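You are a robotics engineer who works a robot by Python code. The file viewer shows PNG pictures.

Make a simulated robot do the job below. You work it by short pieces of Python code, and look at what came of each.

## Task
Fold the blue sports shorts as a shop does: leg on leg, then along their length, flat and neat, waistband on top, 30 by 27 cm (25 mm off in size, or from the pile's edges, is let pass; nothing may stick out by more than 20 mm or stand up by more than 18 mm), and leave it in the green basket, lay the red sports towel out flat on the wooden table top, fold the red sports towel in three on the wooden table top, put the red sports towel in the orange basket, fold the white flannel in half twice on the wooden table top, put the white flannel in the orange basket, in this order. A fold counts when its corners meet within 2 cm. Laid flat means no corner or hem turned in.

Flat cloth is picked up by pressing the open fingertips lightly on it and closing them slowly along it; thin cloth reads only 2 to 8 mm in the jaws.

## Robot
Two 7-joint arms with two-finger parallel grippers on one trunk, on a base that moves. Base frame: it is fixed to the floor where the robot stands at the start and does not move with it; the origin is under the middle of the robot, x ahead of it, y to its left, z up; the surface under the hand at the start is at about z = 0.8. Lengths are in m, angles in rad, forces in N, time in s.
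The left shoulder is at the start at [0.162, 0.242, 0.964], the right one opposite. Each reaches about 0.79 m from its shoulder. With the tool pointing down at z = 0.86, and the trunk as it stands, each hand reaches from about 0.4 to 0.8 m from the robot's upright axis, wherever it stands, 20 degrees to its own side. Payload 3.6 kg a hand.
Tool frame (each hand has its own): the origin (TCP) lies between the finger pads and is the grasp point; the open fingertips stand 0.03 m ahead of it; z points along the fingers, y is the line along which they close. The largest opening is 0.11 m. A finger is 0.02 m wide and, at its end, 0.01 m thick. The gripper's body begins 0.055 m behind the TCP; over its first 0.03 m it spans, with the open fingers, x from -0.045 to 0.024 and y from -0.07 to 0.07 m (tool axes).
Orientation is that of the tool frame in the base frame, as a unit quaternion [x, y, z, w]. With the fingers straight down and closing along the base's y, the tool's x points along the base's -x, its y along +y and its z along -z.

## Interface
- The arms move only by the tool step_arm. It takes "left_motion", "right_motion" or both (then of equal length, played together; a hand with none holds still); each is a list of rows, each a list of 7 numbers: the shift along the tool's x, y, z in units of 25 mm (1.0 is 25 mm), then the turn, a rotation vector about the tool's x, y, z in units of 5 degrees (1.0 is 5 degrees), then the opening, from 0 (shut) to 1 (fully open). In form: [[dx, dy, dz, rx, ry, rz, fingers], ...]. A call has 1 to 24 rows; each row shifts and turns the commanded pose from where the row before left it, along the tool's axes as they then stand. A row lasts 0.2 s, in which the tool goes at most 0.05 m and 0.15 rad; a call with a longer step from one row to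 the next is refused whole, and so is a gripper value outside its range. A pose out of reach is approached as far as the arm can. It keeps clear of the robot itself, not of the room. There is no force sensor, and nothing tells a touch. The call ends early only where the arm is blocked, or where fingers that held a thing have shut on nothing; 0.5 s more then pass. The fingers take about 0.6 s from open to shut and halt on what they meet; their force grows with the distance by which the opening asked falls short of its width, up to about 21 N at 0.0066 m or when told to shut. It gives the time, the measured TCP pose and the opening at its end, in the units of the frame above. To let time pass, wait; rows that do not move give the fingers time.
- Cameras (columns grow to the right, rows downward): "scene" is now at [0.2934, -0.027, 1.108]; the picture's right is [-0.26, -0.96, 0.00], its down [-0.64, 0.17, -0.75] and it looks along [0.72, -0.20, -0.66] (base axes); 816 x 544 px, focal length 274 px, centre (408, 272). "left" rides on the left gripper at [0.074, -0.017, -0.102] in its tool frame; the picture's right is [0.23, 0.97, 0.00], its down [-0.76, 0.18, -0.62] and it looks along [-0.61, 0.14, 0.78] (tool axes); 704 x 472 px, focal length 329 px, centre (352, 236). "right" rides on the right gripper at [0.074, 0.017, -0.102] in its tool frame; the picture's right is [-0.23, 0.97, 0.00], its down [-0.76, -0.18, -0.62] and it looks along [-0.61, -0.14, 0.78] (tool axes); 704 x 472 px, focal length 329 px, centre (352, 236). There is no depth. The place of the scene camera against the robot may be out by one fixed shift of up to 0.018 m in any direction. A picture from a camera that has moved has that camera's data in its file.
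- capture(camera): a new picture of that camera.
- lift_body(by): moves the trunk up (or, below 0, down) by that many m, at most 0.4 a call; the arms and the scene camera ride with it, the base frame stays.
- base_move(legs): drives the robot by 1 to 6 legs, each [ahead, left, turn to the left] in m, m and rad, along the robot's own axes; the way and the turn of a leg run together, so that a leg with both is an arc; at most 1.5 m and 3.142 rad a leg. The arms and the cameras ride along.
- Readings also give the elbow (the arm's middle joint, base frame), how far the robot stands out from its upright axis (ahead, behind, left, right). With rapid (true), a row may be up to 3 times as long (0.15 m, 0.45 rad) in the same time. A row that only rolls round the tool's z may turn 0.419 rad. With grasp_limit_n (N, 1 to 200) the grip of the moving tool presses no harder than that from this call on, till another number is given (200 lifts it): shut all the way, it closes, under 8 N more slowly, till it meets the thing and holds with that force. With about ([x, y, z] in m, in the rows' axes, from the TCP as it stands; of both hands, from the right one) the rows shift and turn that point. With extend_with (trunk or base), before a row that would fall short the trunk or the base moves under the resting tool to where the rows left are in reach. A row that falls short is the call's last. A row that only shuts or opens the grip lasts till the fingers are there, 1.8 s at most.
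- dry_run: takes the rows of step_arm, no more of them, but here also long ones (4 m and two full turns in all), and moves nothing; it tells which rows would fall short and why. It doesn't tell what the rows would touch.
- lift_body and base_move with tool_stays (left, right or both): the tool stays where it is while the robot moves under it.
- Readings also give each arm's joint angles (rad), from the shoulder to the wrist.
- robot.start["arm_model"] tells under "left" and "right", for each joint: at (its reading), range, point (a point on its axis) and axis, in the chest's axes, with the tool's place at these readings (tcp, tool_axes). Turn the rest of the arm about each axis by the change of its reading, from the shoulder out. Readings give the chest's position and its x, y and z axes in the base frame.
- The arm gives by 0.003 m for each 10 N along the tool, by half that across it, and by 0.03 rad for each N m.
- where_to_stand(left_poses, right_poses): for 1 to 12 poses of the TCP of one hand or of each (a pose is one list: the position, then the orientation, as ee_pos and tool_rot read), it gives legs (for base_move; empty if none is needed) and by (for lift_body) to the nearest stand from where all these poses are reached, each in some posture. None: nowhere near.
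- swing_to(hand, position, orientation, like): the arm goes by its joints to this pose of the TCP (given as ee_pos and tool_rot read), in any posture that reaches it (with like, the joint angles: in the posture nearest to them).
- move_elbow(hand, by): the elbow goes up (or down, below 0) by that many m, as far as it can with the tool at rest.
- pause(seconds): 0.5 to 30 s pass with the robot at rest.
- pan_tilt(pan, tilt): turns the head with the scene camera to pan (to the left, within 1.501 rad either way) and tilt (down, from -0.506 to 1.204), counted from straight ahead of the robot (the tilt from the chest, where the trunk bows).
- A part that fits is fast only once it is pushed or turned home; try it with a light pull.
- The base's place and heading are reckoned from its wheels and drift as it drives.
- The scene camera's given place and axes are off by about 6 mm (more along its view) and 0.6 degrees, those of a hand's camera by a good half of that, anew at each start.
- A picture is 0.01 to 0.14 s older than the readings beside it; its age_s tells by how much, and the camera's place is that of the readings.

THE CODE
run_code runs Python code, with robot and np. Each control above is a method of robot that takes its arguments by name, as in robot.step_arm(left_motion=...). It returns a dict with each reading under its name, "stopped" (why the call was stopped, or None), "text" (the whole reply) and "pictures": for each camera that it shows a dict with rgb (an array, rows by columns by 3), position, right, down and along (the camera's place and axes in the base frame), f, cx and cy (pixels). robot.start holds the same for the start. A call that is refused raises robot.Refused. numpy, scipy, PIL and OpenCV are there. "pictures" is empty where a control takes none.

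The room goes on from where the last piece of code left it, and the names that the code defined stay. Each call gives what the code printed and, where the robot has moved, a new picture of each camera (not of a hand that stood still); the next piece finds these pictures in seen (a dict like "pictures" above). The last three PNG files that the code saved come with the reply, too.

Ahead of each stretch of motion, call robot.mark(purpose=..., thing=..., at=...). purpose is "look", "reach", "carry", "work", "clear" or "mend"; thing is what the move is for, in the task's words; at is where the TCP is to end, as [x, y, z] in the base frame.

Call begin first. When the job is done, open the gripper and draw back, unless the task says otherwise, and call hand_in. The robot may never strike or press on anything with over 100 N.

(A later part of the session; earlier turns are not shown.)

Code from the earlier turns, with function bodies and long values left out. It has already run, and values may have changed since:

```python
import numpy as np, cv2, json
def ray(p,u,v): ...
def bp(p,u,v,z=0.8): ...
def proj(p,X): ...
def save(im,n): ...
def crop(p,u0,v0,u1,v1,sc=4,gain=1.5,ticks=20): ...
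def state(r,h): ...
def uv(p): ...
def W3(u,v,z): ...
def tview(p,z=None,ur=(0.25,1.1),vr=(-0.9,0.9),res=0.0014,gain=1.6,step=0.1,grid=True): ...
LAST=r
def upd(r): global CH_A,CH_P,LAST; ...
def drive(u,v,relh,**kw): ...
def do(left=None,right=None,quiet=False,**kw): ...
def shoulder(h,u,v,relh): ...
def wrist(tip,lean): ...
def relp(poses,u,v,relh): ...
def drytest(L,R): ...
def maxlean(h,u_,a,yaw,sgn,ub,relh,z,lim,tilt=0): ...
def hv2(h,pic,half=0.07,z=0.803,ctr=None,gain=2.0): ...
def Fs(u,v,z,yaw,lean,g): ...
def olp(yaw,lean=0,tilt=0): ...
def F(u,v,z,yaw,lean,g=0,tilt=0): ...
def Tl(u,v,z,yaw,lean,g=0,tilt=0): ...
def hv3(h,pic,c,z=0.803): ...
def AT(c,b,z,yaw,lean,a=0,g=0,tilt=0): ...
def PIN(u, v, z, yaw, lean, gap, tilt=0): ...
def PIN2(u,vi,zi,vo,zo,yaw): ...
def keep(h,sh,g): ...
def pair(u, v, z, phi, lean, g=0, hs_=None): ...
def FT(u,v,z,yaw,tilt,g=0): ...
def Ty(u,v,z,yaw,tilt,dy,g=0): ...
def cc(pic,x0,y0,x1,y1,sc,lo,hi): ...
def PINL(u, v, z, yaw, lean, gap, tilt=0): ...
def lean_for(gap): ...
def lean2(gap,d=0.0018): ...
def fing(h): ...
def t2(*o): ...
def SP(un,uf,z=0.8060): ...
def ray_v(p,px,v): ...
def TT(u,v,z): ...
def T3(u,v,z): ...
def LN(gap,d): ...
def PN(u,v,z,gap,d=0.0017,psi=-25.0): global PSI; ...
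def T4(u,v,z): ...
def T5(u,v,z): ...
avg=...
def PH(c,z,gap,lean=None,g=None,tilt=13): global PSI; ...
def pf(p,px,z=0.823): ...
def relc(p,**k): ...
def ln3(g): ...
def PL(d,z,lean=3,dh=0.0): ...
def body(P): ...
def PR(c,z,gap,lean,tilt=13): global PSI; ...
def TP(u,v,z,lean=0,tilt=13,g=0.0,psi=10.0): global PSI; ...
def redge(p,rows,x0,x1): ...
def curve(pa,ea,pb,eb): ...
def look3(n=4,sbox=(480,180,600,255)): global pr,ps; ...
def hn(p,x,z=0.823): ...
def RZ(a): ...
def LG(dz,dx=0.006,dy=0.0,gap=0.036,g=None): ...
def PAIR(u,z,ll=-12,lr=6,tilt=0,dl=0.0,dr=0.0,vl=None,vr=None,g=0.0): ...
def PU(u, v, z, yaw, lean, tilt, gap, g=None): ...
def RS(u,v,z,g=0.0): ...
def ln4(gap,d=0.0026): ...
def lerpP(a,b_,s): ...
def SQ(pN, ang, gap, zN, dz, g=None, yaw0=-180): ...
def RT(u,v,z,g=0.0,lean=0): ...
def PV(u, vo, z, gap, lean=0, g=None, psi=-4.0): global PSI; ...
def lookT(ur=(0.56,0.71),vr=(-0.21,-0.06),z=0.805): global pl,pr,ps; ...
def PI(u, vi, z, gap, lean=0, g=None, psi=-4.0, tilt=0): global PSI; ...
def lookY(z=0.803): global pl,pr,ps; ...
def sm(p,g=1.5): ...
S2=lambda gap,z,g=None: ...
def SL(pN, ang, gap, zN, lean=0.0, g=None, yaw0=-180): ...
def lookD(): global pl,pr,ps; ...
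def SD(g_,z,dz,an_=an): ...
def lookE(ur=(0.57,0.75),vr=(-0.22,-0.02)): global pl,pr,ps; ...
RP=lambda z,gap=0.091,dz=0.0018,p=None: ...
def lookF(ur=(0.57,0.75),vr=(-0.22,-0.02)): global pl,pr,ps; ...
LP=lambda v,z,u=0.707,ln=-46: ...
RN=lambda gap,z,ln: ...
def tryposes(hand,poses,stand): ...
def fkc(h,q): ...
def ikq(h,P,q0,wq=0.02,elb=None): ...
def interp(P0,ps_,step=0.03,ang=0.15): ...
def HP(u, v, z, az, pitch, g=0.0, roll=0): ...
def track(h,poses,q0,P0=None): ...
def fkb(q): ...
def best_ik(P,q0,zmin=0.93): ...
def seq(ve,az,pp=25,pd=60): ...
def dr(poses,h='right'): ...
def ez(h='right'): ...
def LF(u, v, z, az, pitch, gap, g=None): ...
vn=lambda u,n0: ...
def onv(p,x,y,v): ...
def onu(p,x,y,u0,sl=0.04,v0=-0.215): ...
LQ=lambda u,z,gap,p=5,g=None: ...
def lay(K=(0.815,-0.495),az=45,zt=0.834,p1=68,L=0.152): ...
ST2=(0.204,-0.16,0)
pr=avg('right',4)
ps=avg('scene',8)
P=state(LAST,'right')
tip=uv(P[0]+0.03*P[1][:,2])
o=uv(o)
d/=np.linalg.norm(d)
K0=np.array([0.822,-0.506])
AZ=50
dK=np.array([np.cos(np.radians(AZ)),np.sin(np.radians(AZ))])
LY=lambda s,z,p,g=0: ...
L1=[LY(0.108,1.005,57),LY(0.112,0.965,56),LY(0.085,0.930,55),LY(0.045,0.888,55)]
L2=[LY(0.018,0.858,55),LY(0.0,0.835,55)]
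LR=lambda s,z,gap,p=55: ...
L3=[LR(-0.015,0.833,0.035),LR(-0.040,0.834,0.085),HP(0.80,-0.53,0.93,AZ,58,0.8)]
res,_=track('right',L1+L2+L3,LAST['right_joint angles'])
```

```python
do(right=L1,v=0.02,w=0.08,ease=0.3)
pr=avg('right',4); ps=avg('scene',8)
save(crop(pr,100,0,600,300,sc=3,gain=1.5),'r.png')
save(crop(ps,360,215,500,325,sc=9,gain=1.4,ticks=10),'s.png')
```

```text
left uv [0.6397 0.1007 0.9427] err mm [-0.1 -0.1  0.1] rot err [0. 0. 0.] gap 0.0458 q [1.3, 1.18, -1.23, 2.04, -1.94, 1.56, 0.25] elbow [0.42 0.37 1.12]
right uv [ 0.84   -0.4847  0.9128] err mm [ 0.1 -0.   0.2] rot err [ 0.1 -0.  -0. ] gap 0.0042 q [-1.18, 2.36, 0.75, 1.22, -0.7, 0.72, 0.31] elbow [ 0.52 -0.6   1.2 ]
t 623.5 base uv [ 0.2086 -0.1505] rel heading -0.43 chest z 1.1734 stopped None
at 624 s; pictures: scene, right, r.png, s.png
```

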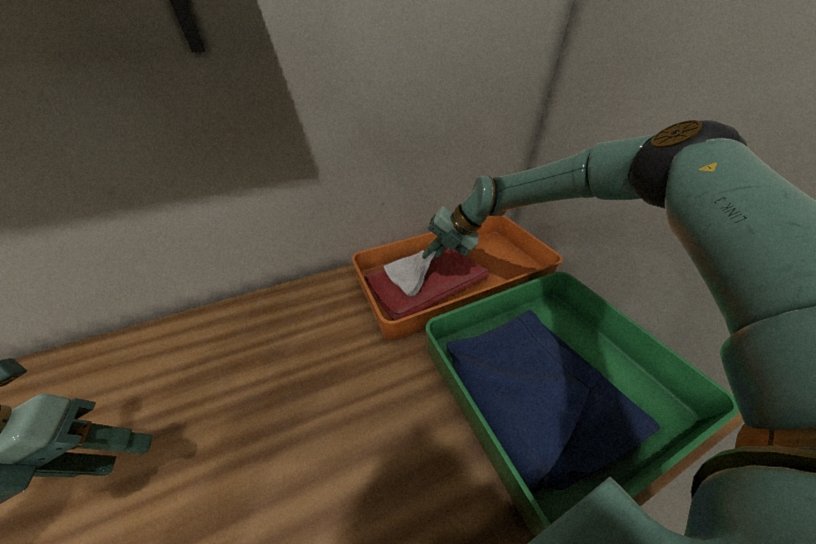

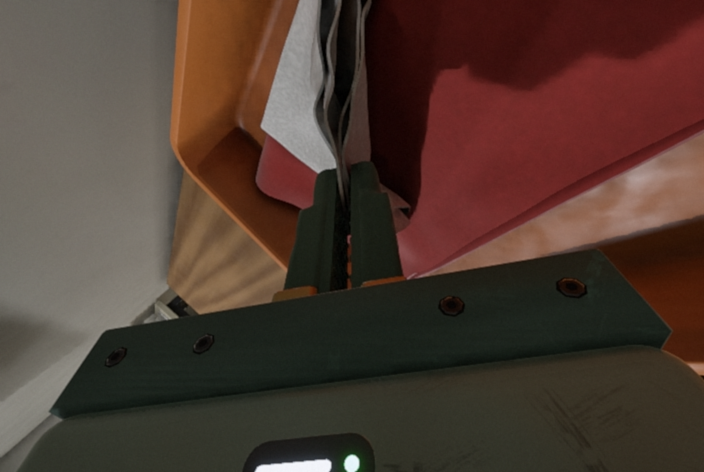

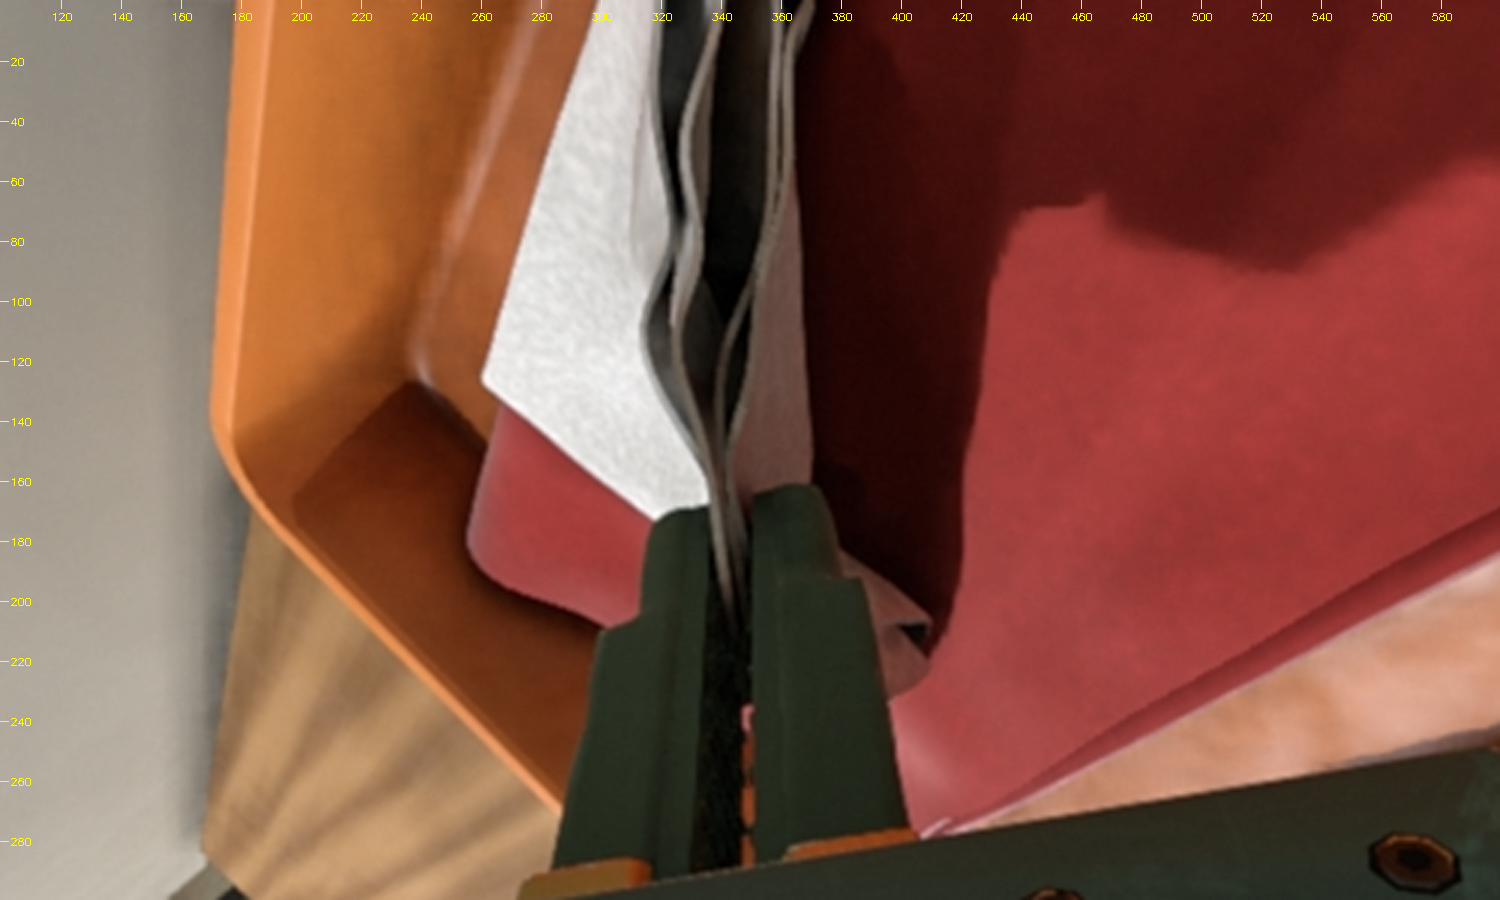

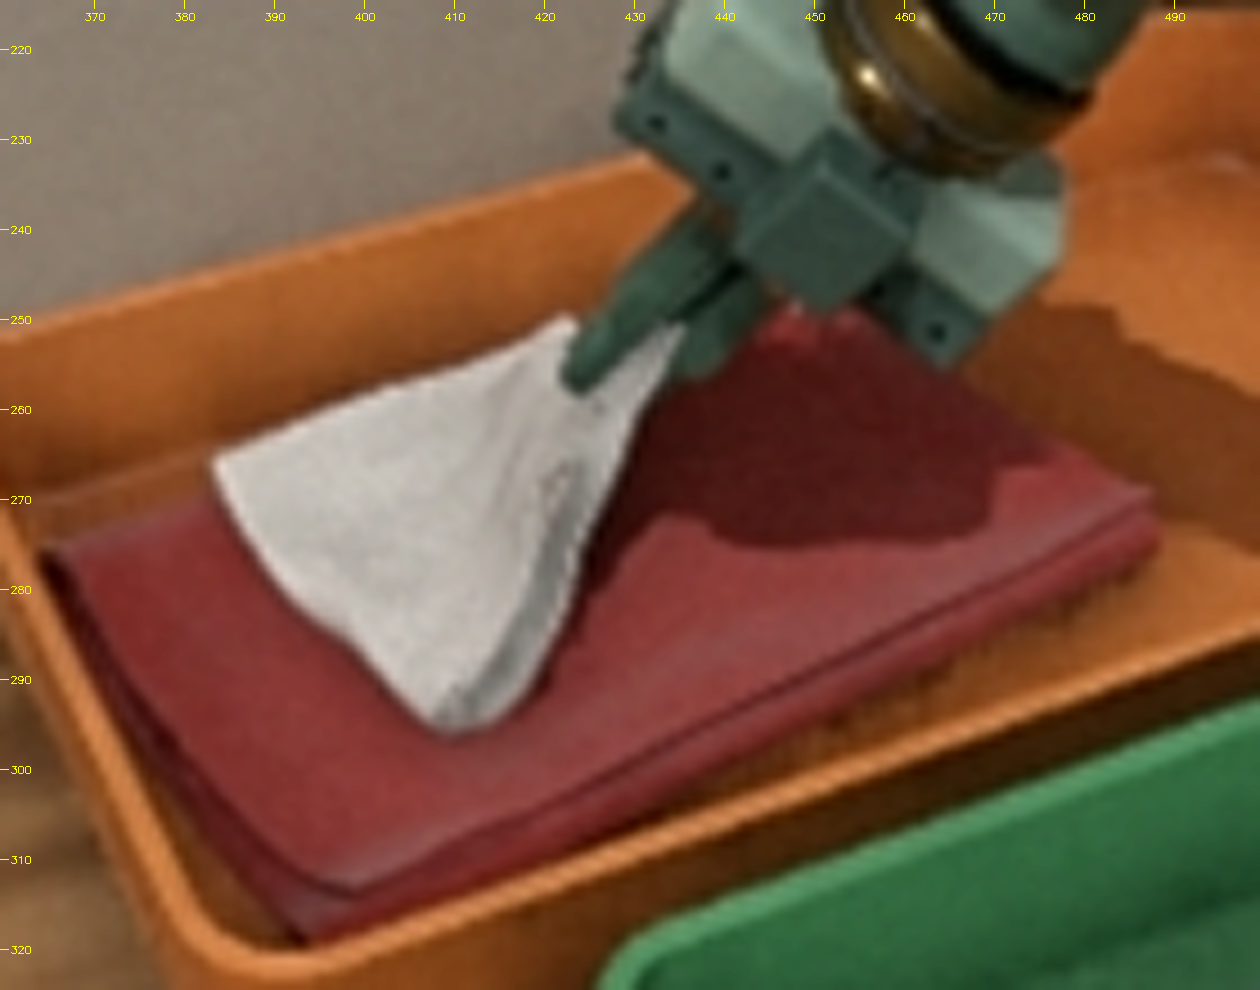

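```python
pr=avg('right',16); ps=avg('scene',24)
q=dict(pr);q['rgb']=(np.clip(pr['rgb']/140.0,0,1)**0.7*255).astype(np.uint8)
save(crop(q,360,165,440,250,sc=12,gain=1.0,ticks=10),'r.png')
save(cc(ps,395,245,445,305,18,30,190),'s.png')
print('C',t2((ps,383.3,266),(pr,260.5,126)))
print('N',t2((ps,411,296),(pr,400,230)))
print([uv(bp(pr,x,y,0.823)).round(3).tolist() for x,y in[(409,208),(408,222),(398,231),(380,184)]])
```

```text
C (array([ 0.9308, -0.3774,  0.8342]), [array([-0.4, -0.6]), array([2.9, 0.3])])
N (array([ 0.8036, -0.3988,  0.8219]), [array([-0.6, -0.4]), array([2.4, 0.3])])
[[0.815, -0.421, 0.823], [0.807, -0.411, 0.823], [0.805, -0.396, 0.823], [0.841, -0.416, 0.823]]
at 624 s; pictures: r.png, s.png
```

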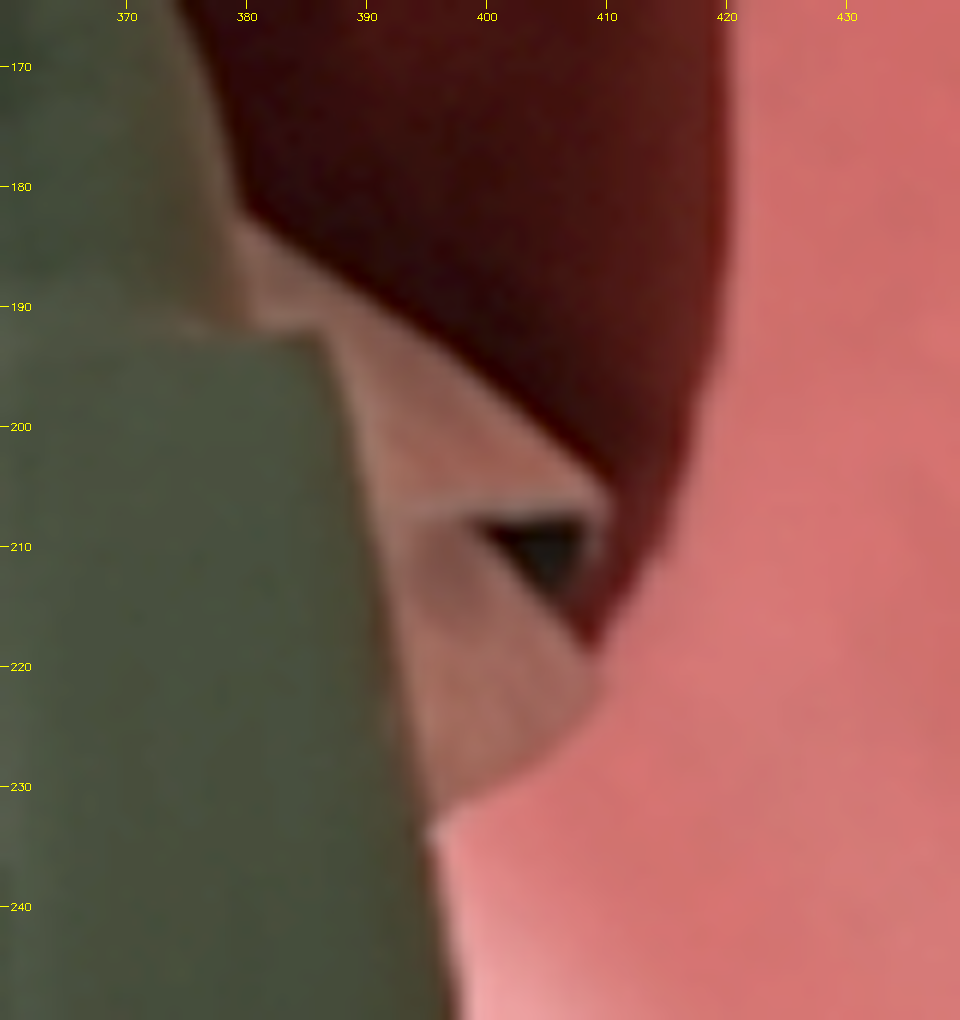

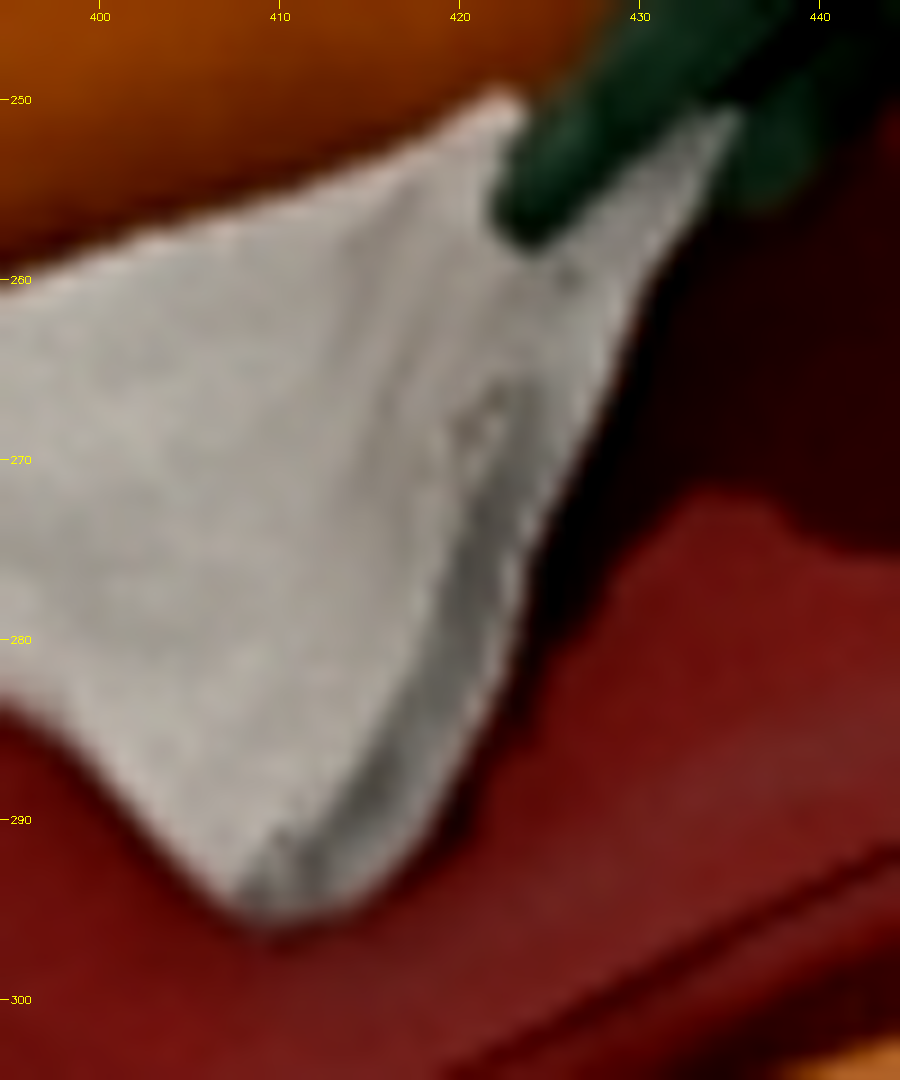

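```python
do(right=[LY(0.016,0.868,55),LY(0.001,0.848,55),LY(-0.004,0.836,55)],v=0.012,w=0.08,ease=0.3);print(ez())
pr=avg('right',8); ps=avg('scene',16)
save(crop(pr,130,0,560,290,sc=3.4,gain=1.5),'r.png')
save(crop(ps,360,225,490,325,sc=10,gain=1.4,ticks=10),'s.png')
```

```text
left uv [0.6396 0.1009 0.9428] err mm [-0.1  0.1  0.2] rot err [0. 0. 0.] gap 0.0458 q [1.3, 1.18, -1.23, 2.04, -1.94, 1.56, 0.25] elbow [0.42 0.37 1.12]
right uv [ 0.8087 -0.5215  0.861 ] err mm [0.3 0.7 0.4] rot err [ 0.1 -0.3  0.2] gap 0.0044 q [-1.16, 2.37, 0.47, 1.24, -0.19, 0.62, -0.11] elbow [ 0.52 -0.6   1.2 ]
t 625.2 base uv [ 0.2086 -0.1505] rel heading -0.43 chest z 1.1725 stopped None
(array([0.4, 0.8, 0.5]), array([ 0.8198, -0.5082,  0.8365]))
at 625 s; pictures: scene, right, r.png, s.png
```

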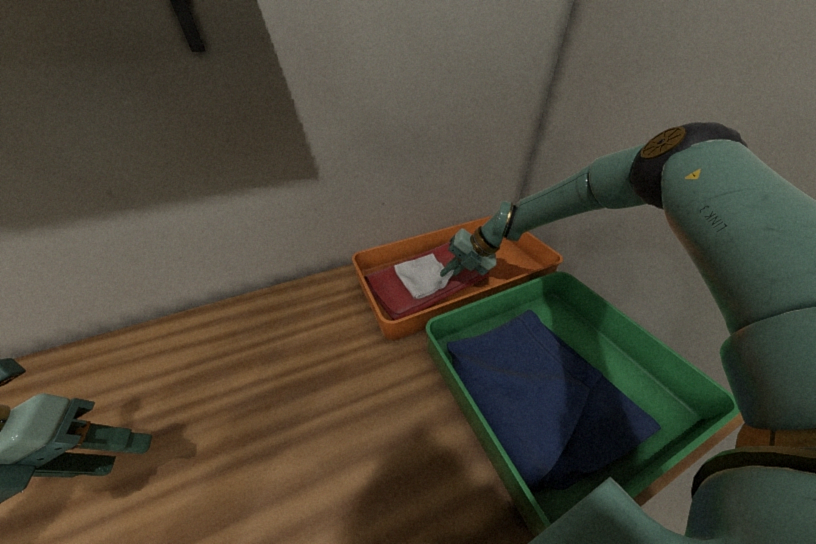

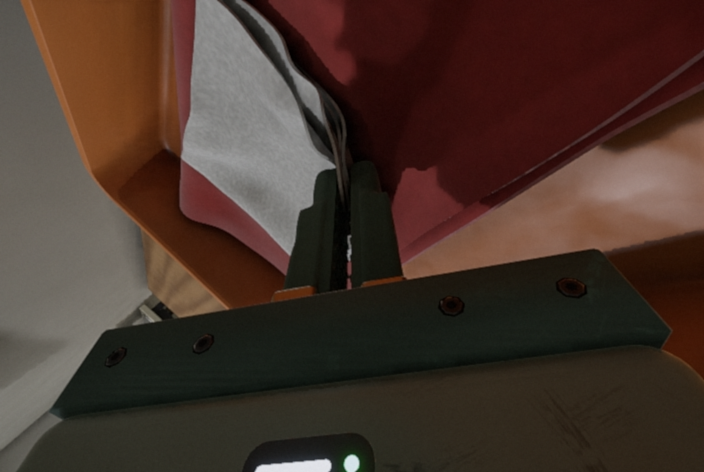

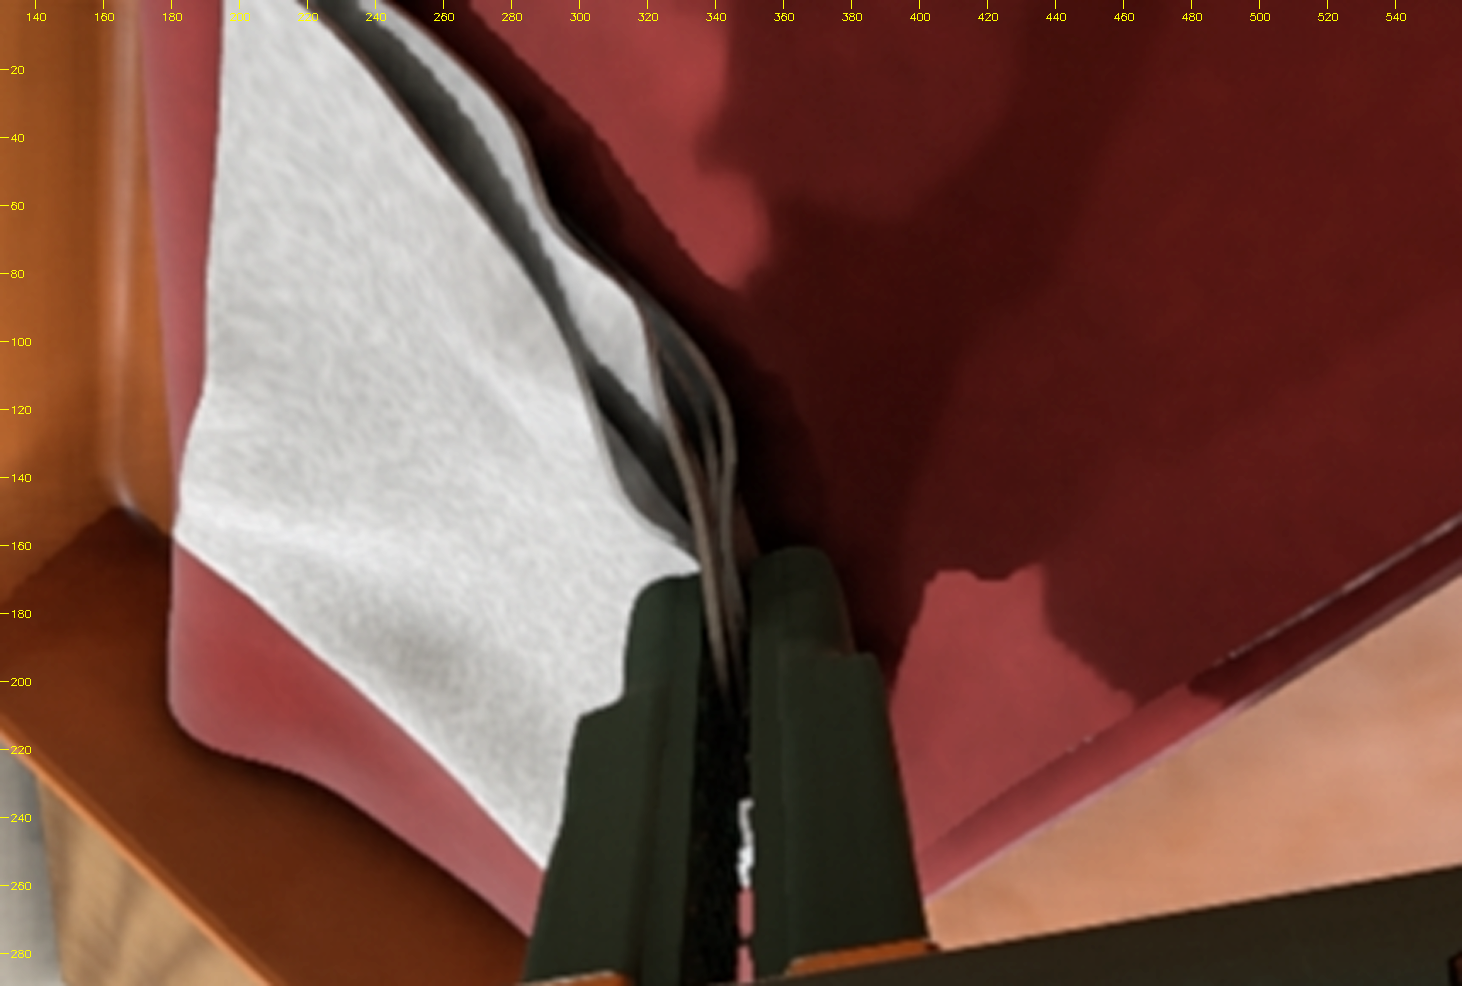

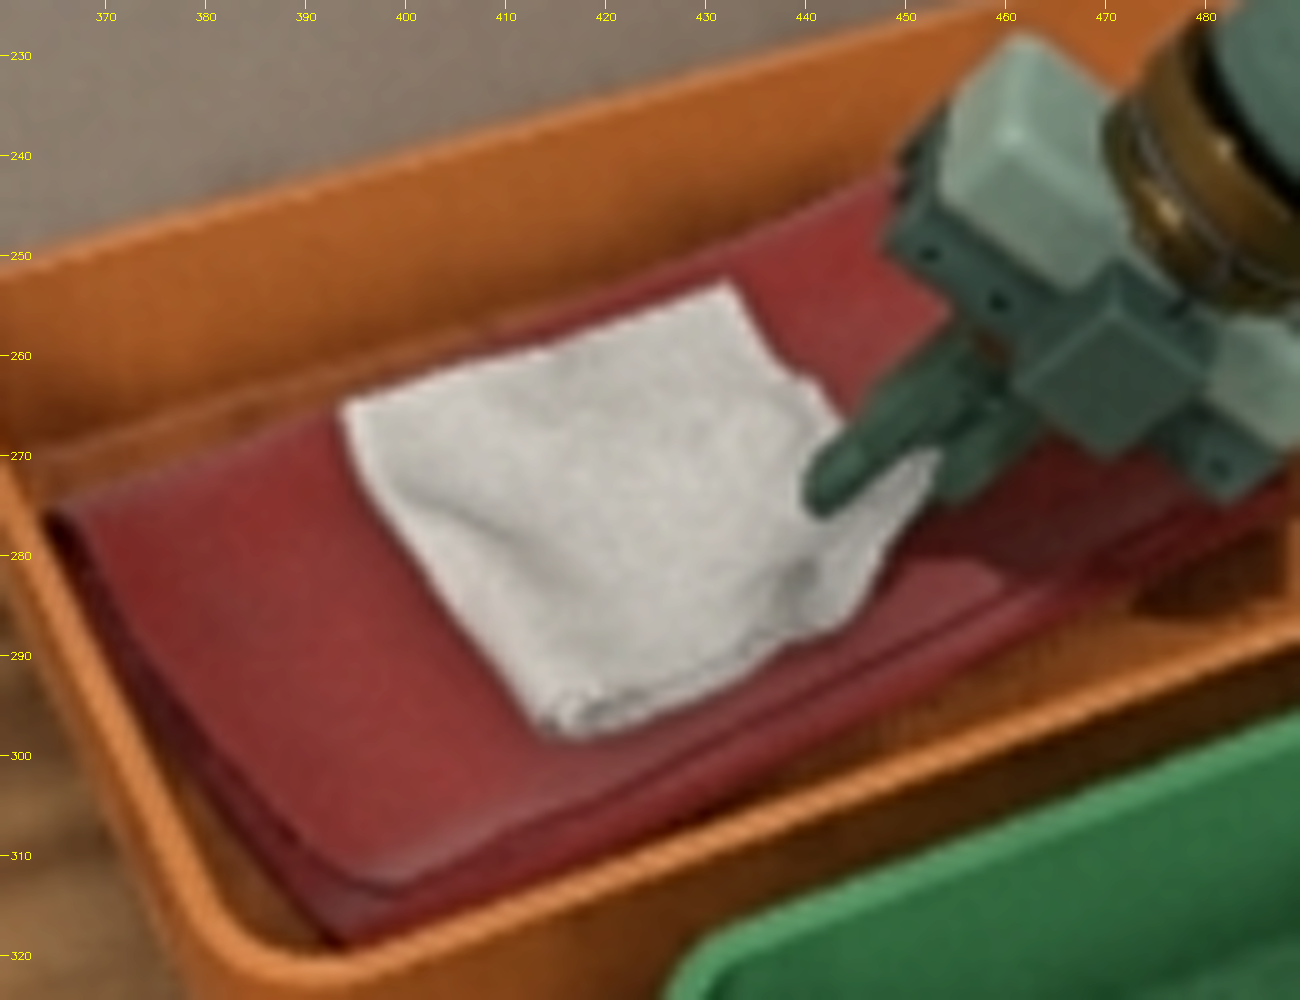

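```python
robot.mark(purpose='clear',thing='white flannel',at=HP(0.80,-0.53,0.95,AZ,58)[0].tolist())
R3=[LR(-0.013,0.8345,0.020),LR(-0.028,0.8335,0.052),LR(-0.048,0.8335,0.092)]
do(right=R3,v=0.004,w=0.08,ease=0.2);print(ez())
pr=avg('right',8); ps=avg('scene',16)
save(crop(pr,180,0,610,290,sc=3.4,gain=1.5),'r.png')
save(crop(ps,360,225,490,325,sc=10,gain=1.4,ticks=10),'s.png')
```

```text
left uv [0.6396 0.1007 0.9427] err mm [-0.2 -0.2  0.1] rot err [0. 0. 0.] gap 0.0458 q [1.3, 1.18, -1.23, 2.04, -1.94, 1.56, 0.25] elbow [0.42 0.37 1.12]
right uv [ 0.8039 -0.5267  0.8843] err mm [-0.4  0.3 -0.2] rot err [-0.1  0.  -0.1] gap 0.0916 q [-1.07, 2.36, 0.41, 1.29, -0.22, 0.63, -0.07] elbow [ 0.51 -0.61  1.22]
t 626.9 base uv [ 0.2086 -0.1505] rel heading -0.55 chest z 1.1724 stopped None
(array([-0.4,  0.3, -0.2]), array([ 0.815 , -0.5136,  0.8597]))
at 627 s; pictures: scene, right, r.png, s.png
```

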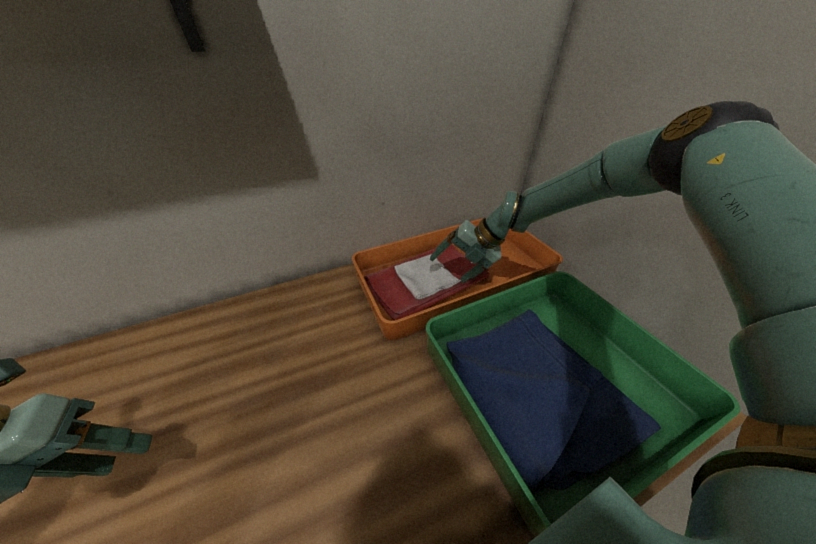

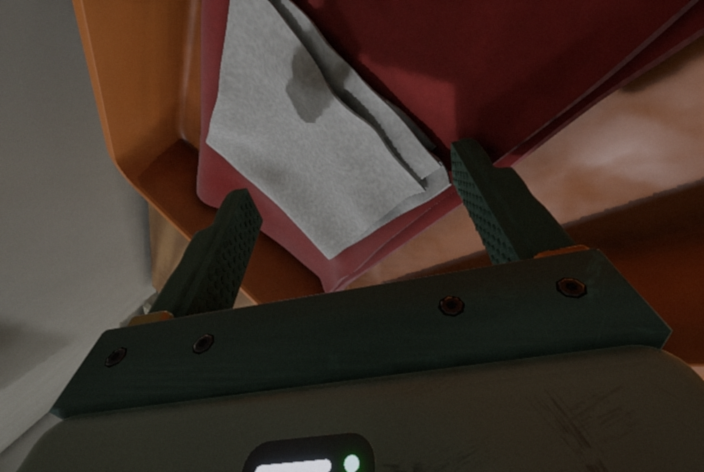

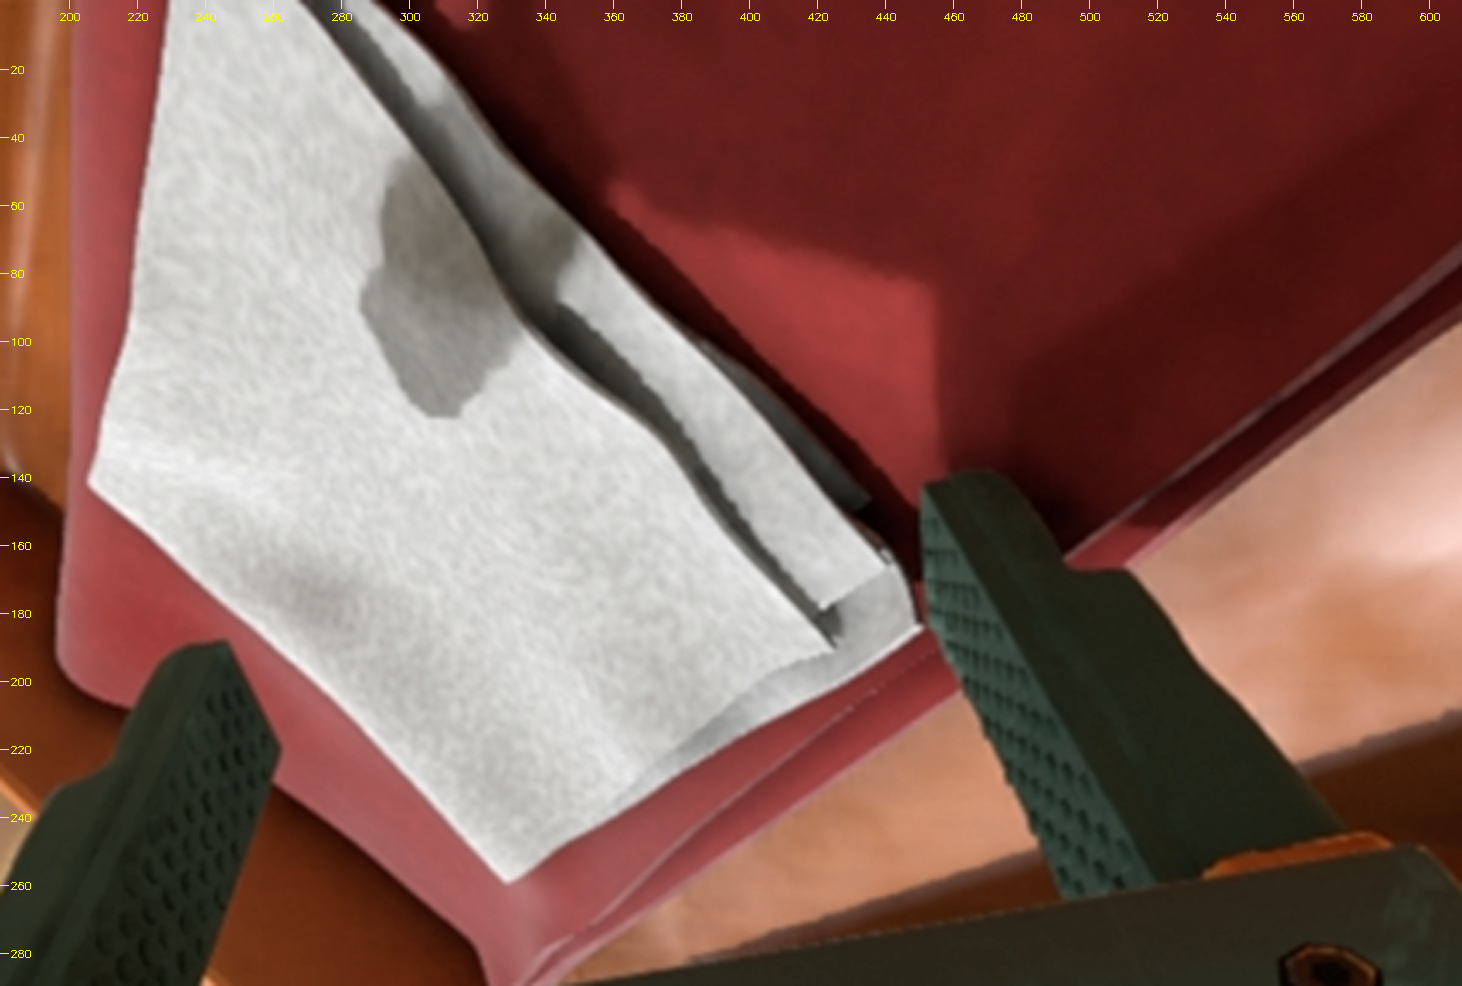

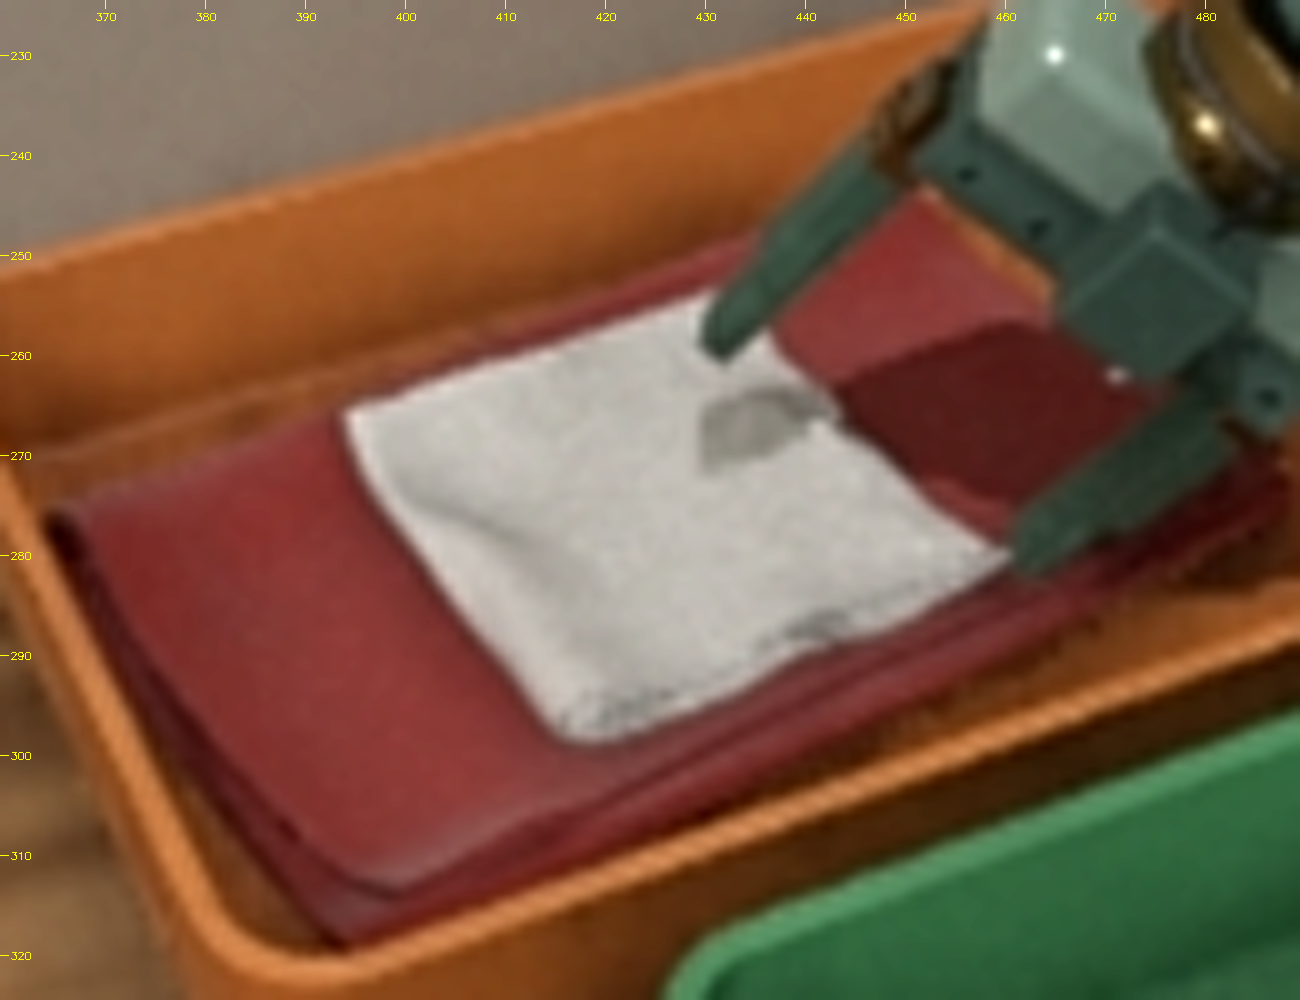

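```python
prA=pr
do(right=[LR(-0.059,0.834,0.096),LR(-0.064,0.860,0.096)],v=0.008,w=0.08,ease=0.2);print(ez())
pr=avg('right',12); ps=avg('scene',16)
save(crop(pr,180,0,610,290,sc=3.4,gain=1.5),'r.png')
save(crop(ps,360,225,490,325,sc=10,gain=1.4,ticks=10),'s.png')
save(tview(pr,0.826,(0.76,0.95),(-0.58,-0.37),res=0.0002,step=0.01,gain=1.5),'t.png')
```

```text
left uv [0.6395 0.1007 0.9427] err mm [-0.3 -0.1  0.1] rot err [0. 0. 0.] gap 0.0458 q [1.3, 1.18, -1.23, 2.04, -1.94, 1.56, 0.25] elbow [0.42 0.37 1.12]
right uv [ 0.7941 -0.5378  0.912 ] err mm [-0.9  0.2 -0.1] rot err [-0.1  0.  -0.2] gap 0.0956 q [-0.95, 2.32, 0.35, 1.35, -0.25, 0.66, -0.05] elbow [ 0.49 -0.62  1.24]
t 628.3 base uv [ 0.2086 -0.1505] rel heading -0.43 chest z 1.1725 stopped None
(array([-0.9,  0.2, -0.1]), array([ 0.8052, -0.5247,  0.8874]))
at 628 s; pictures: scene, right, r.png, s.png, t.png
```

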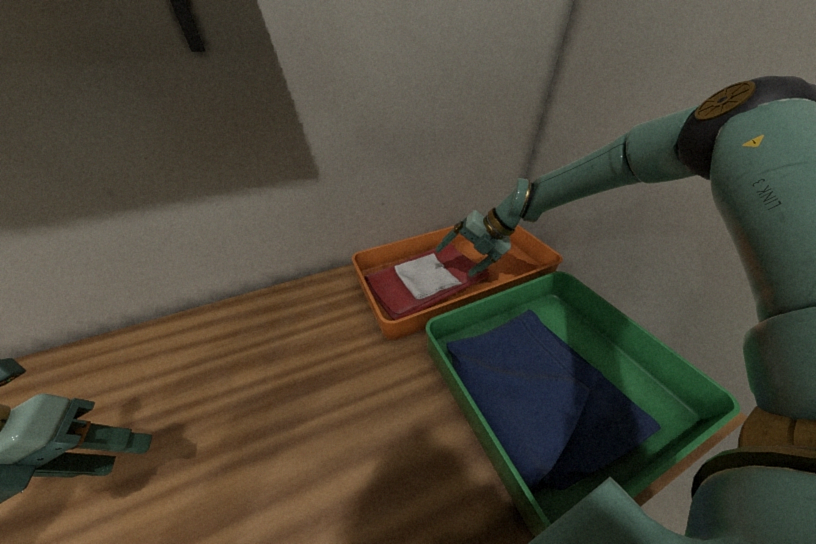

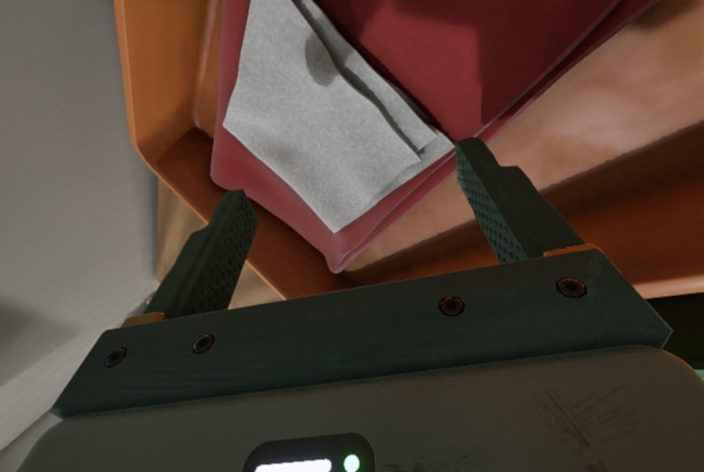

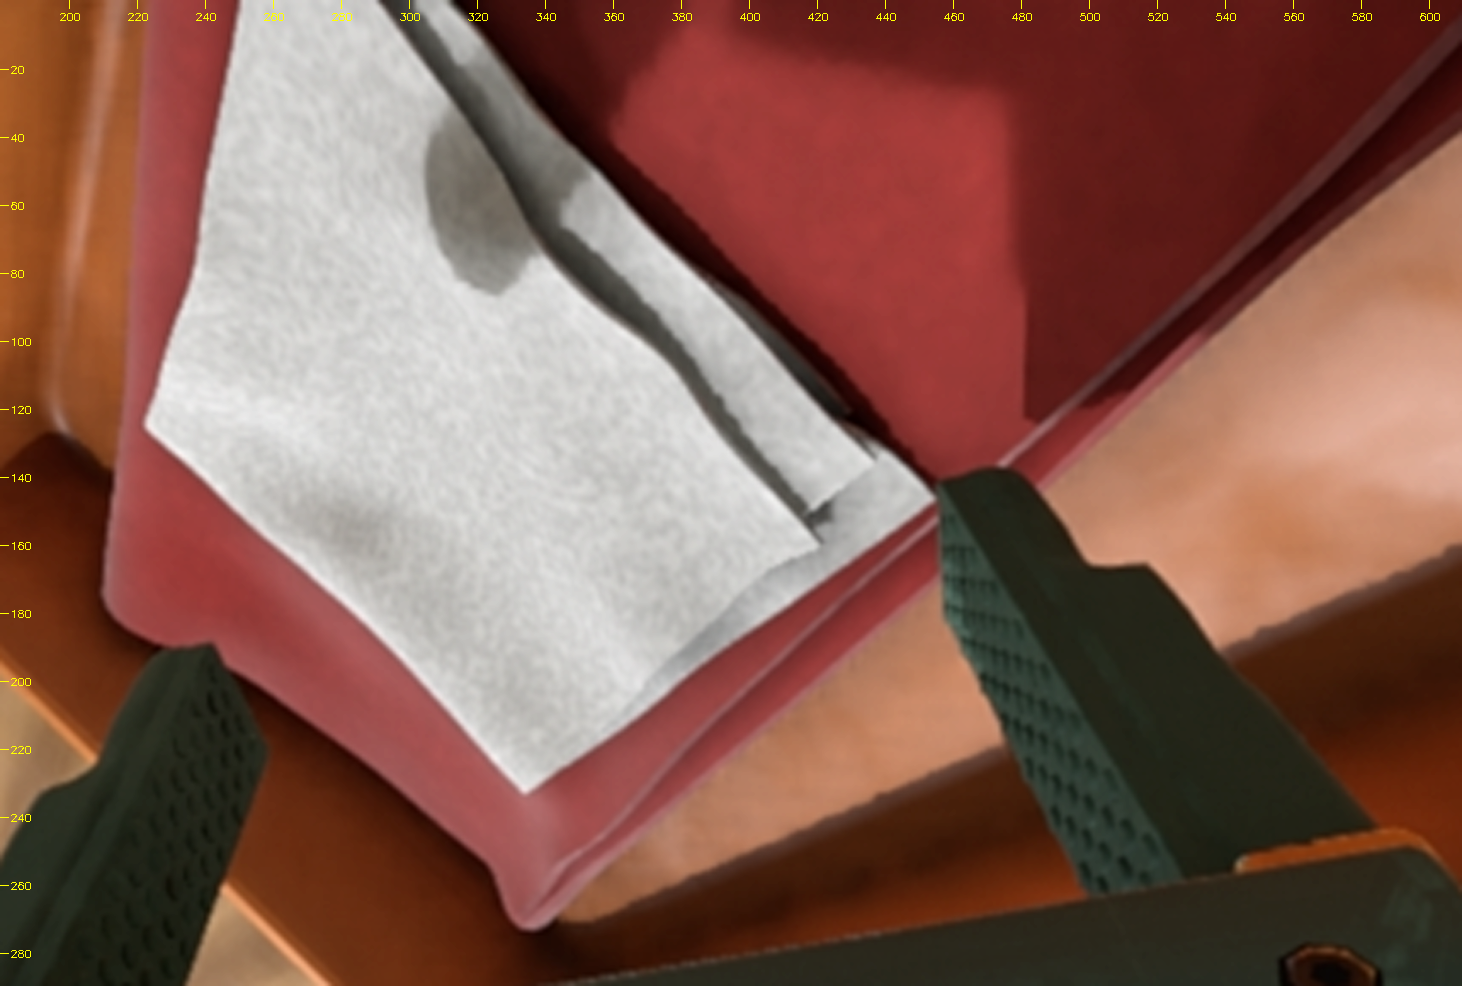

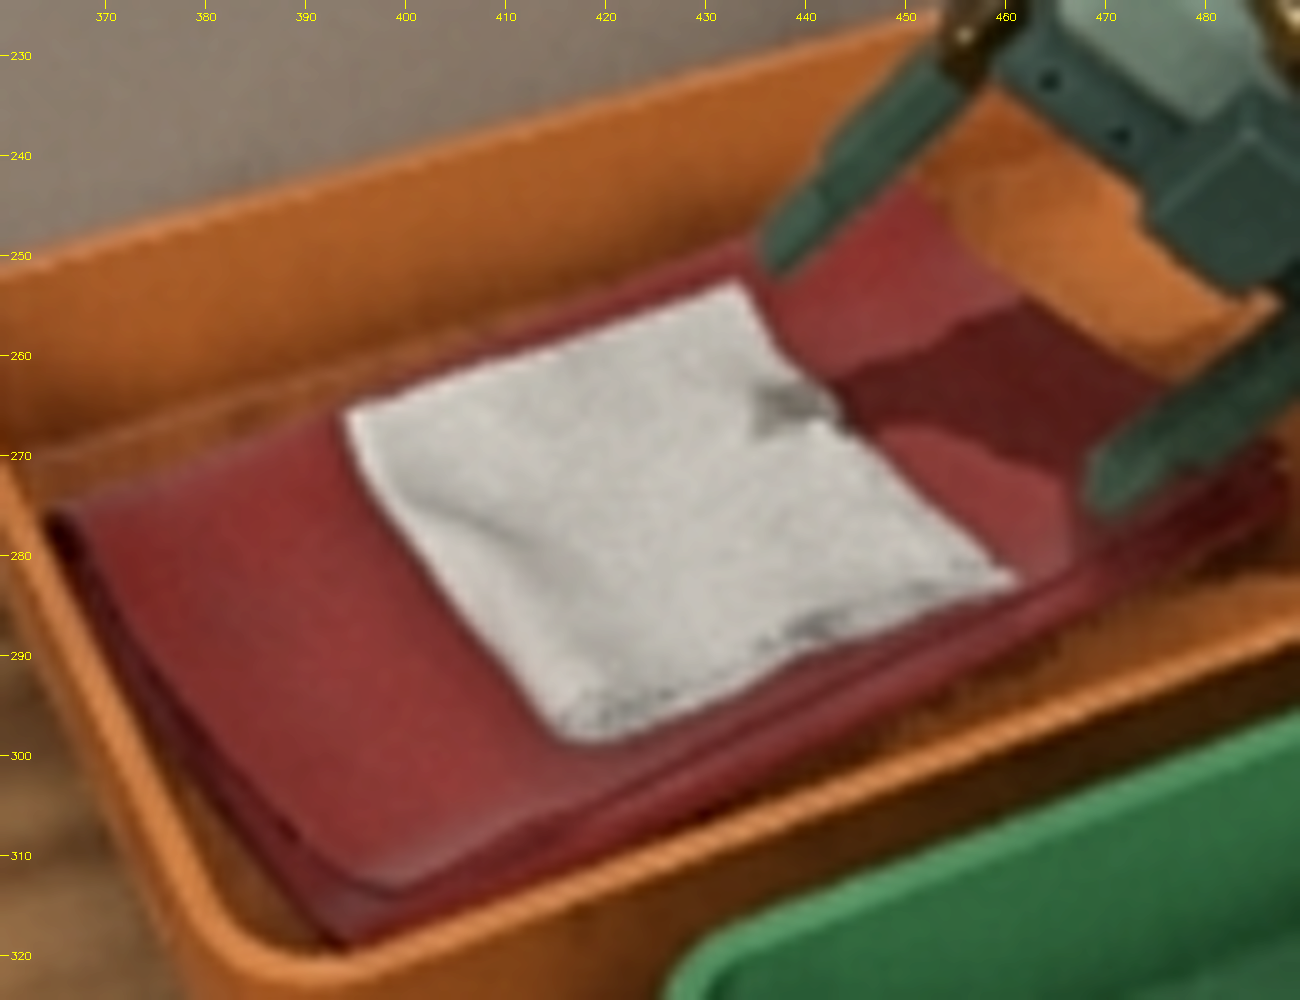

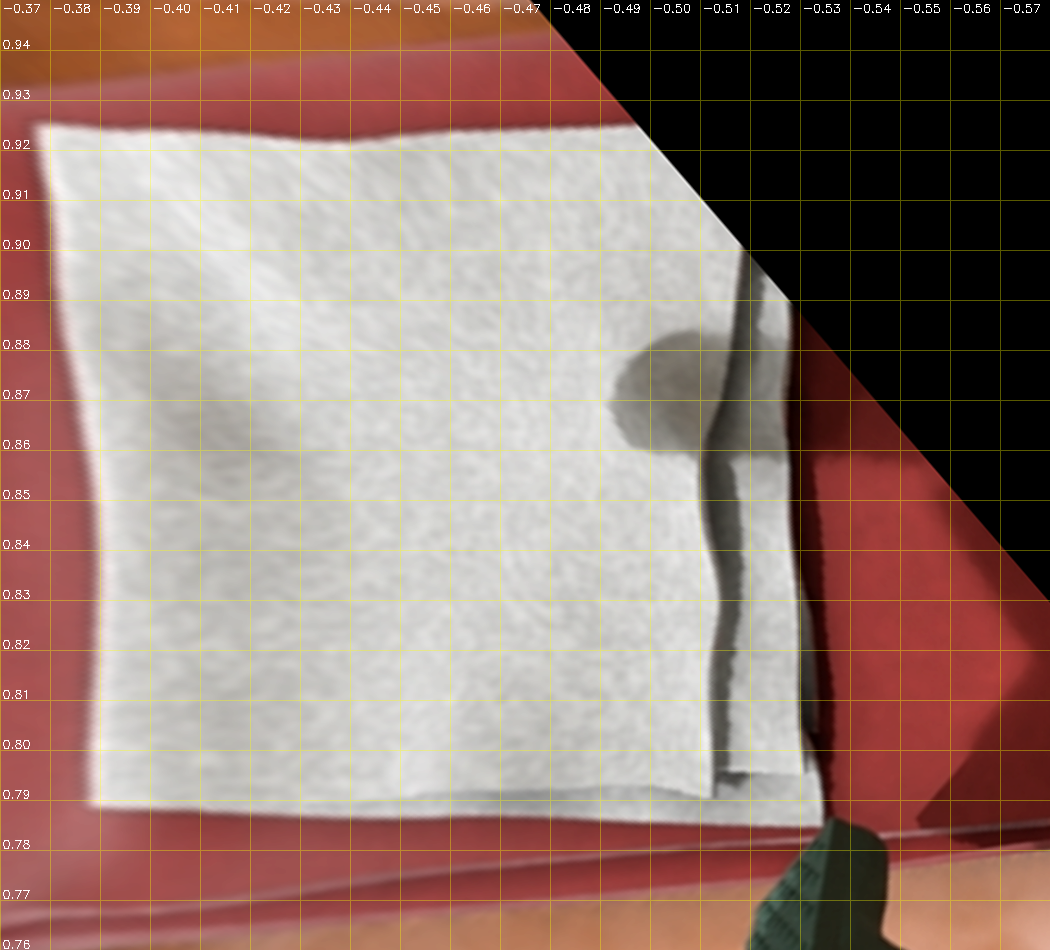

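```python
def en(p): 
    q=dict(p);q['rgb']=(np.clip(p['rgb']/150.0,0,1)**0.75*255).astype(np.uint8);return q
save(np.hstack([crop(en(prA),400,130,465,205,sc=12,gain=1.0,ticks=5),crop(en(pr),400,100,465,175,sc=12,gain=1.0,ticks=5)]),'c.png')
print(uv(prA['position']).round(4),uv(pr['position']).round(4))
```

```text
[ 0.8141 -0.6255  0.9545] [ 0.8047 -0.6368  0.9818]
at 628 s; pictures: c.png
```

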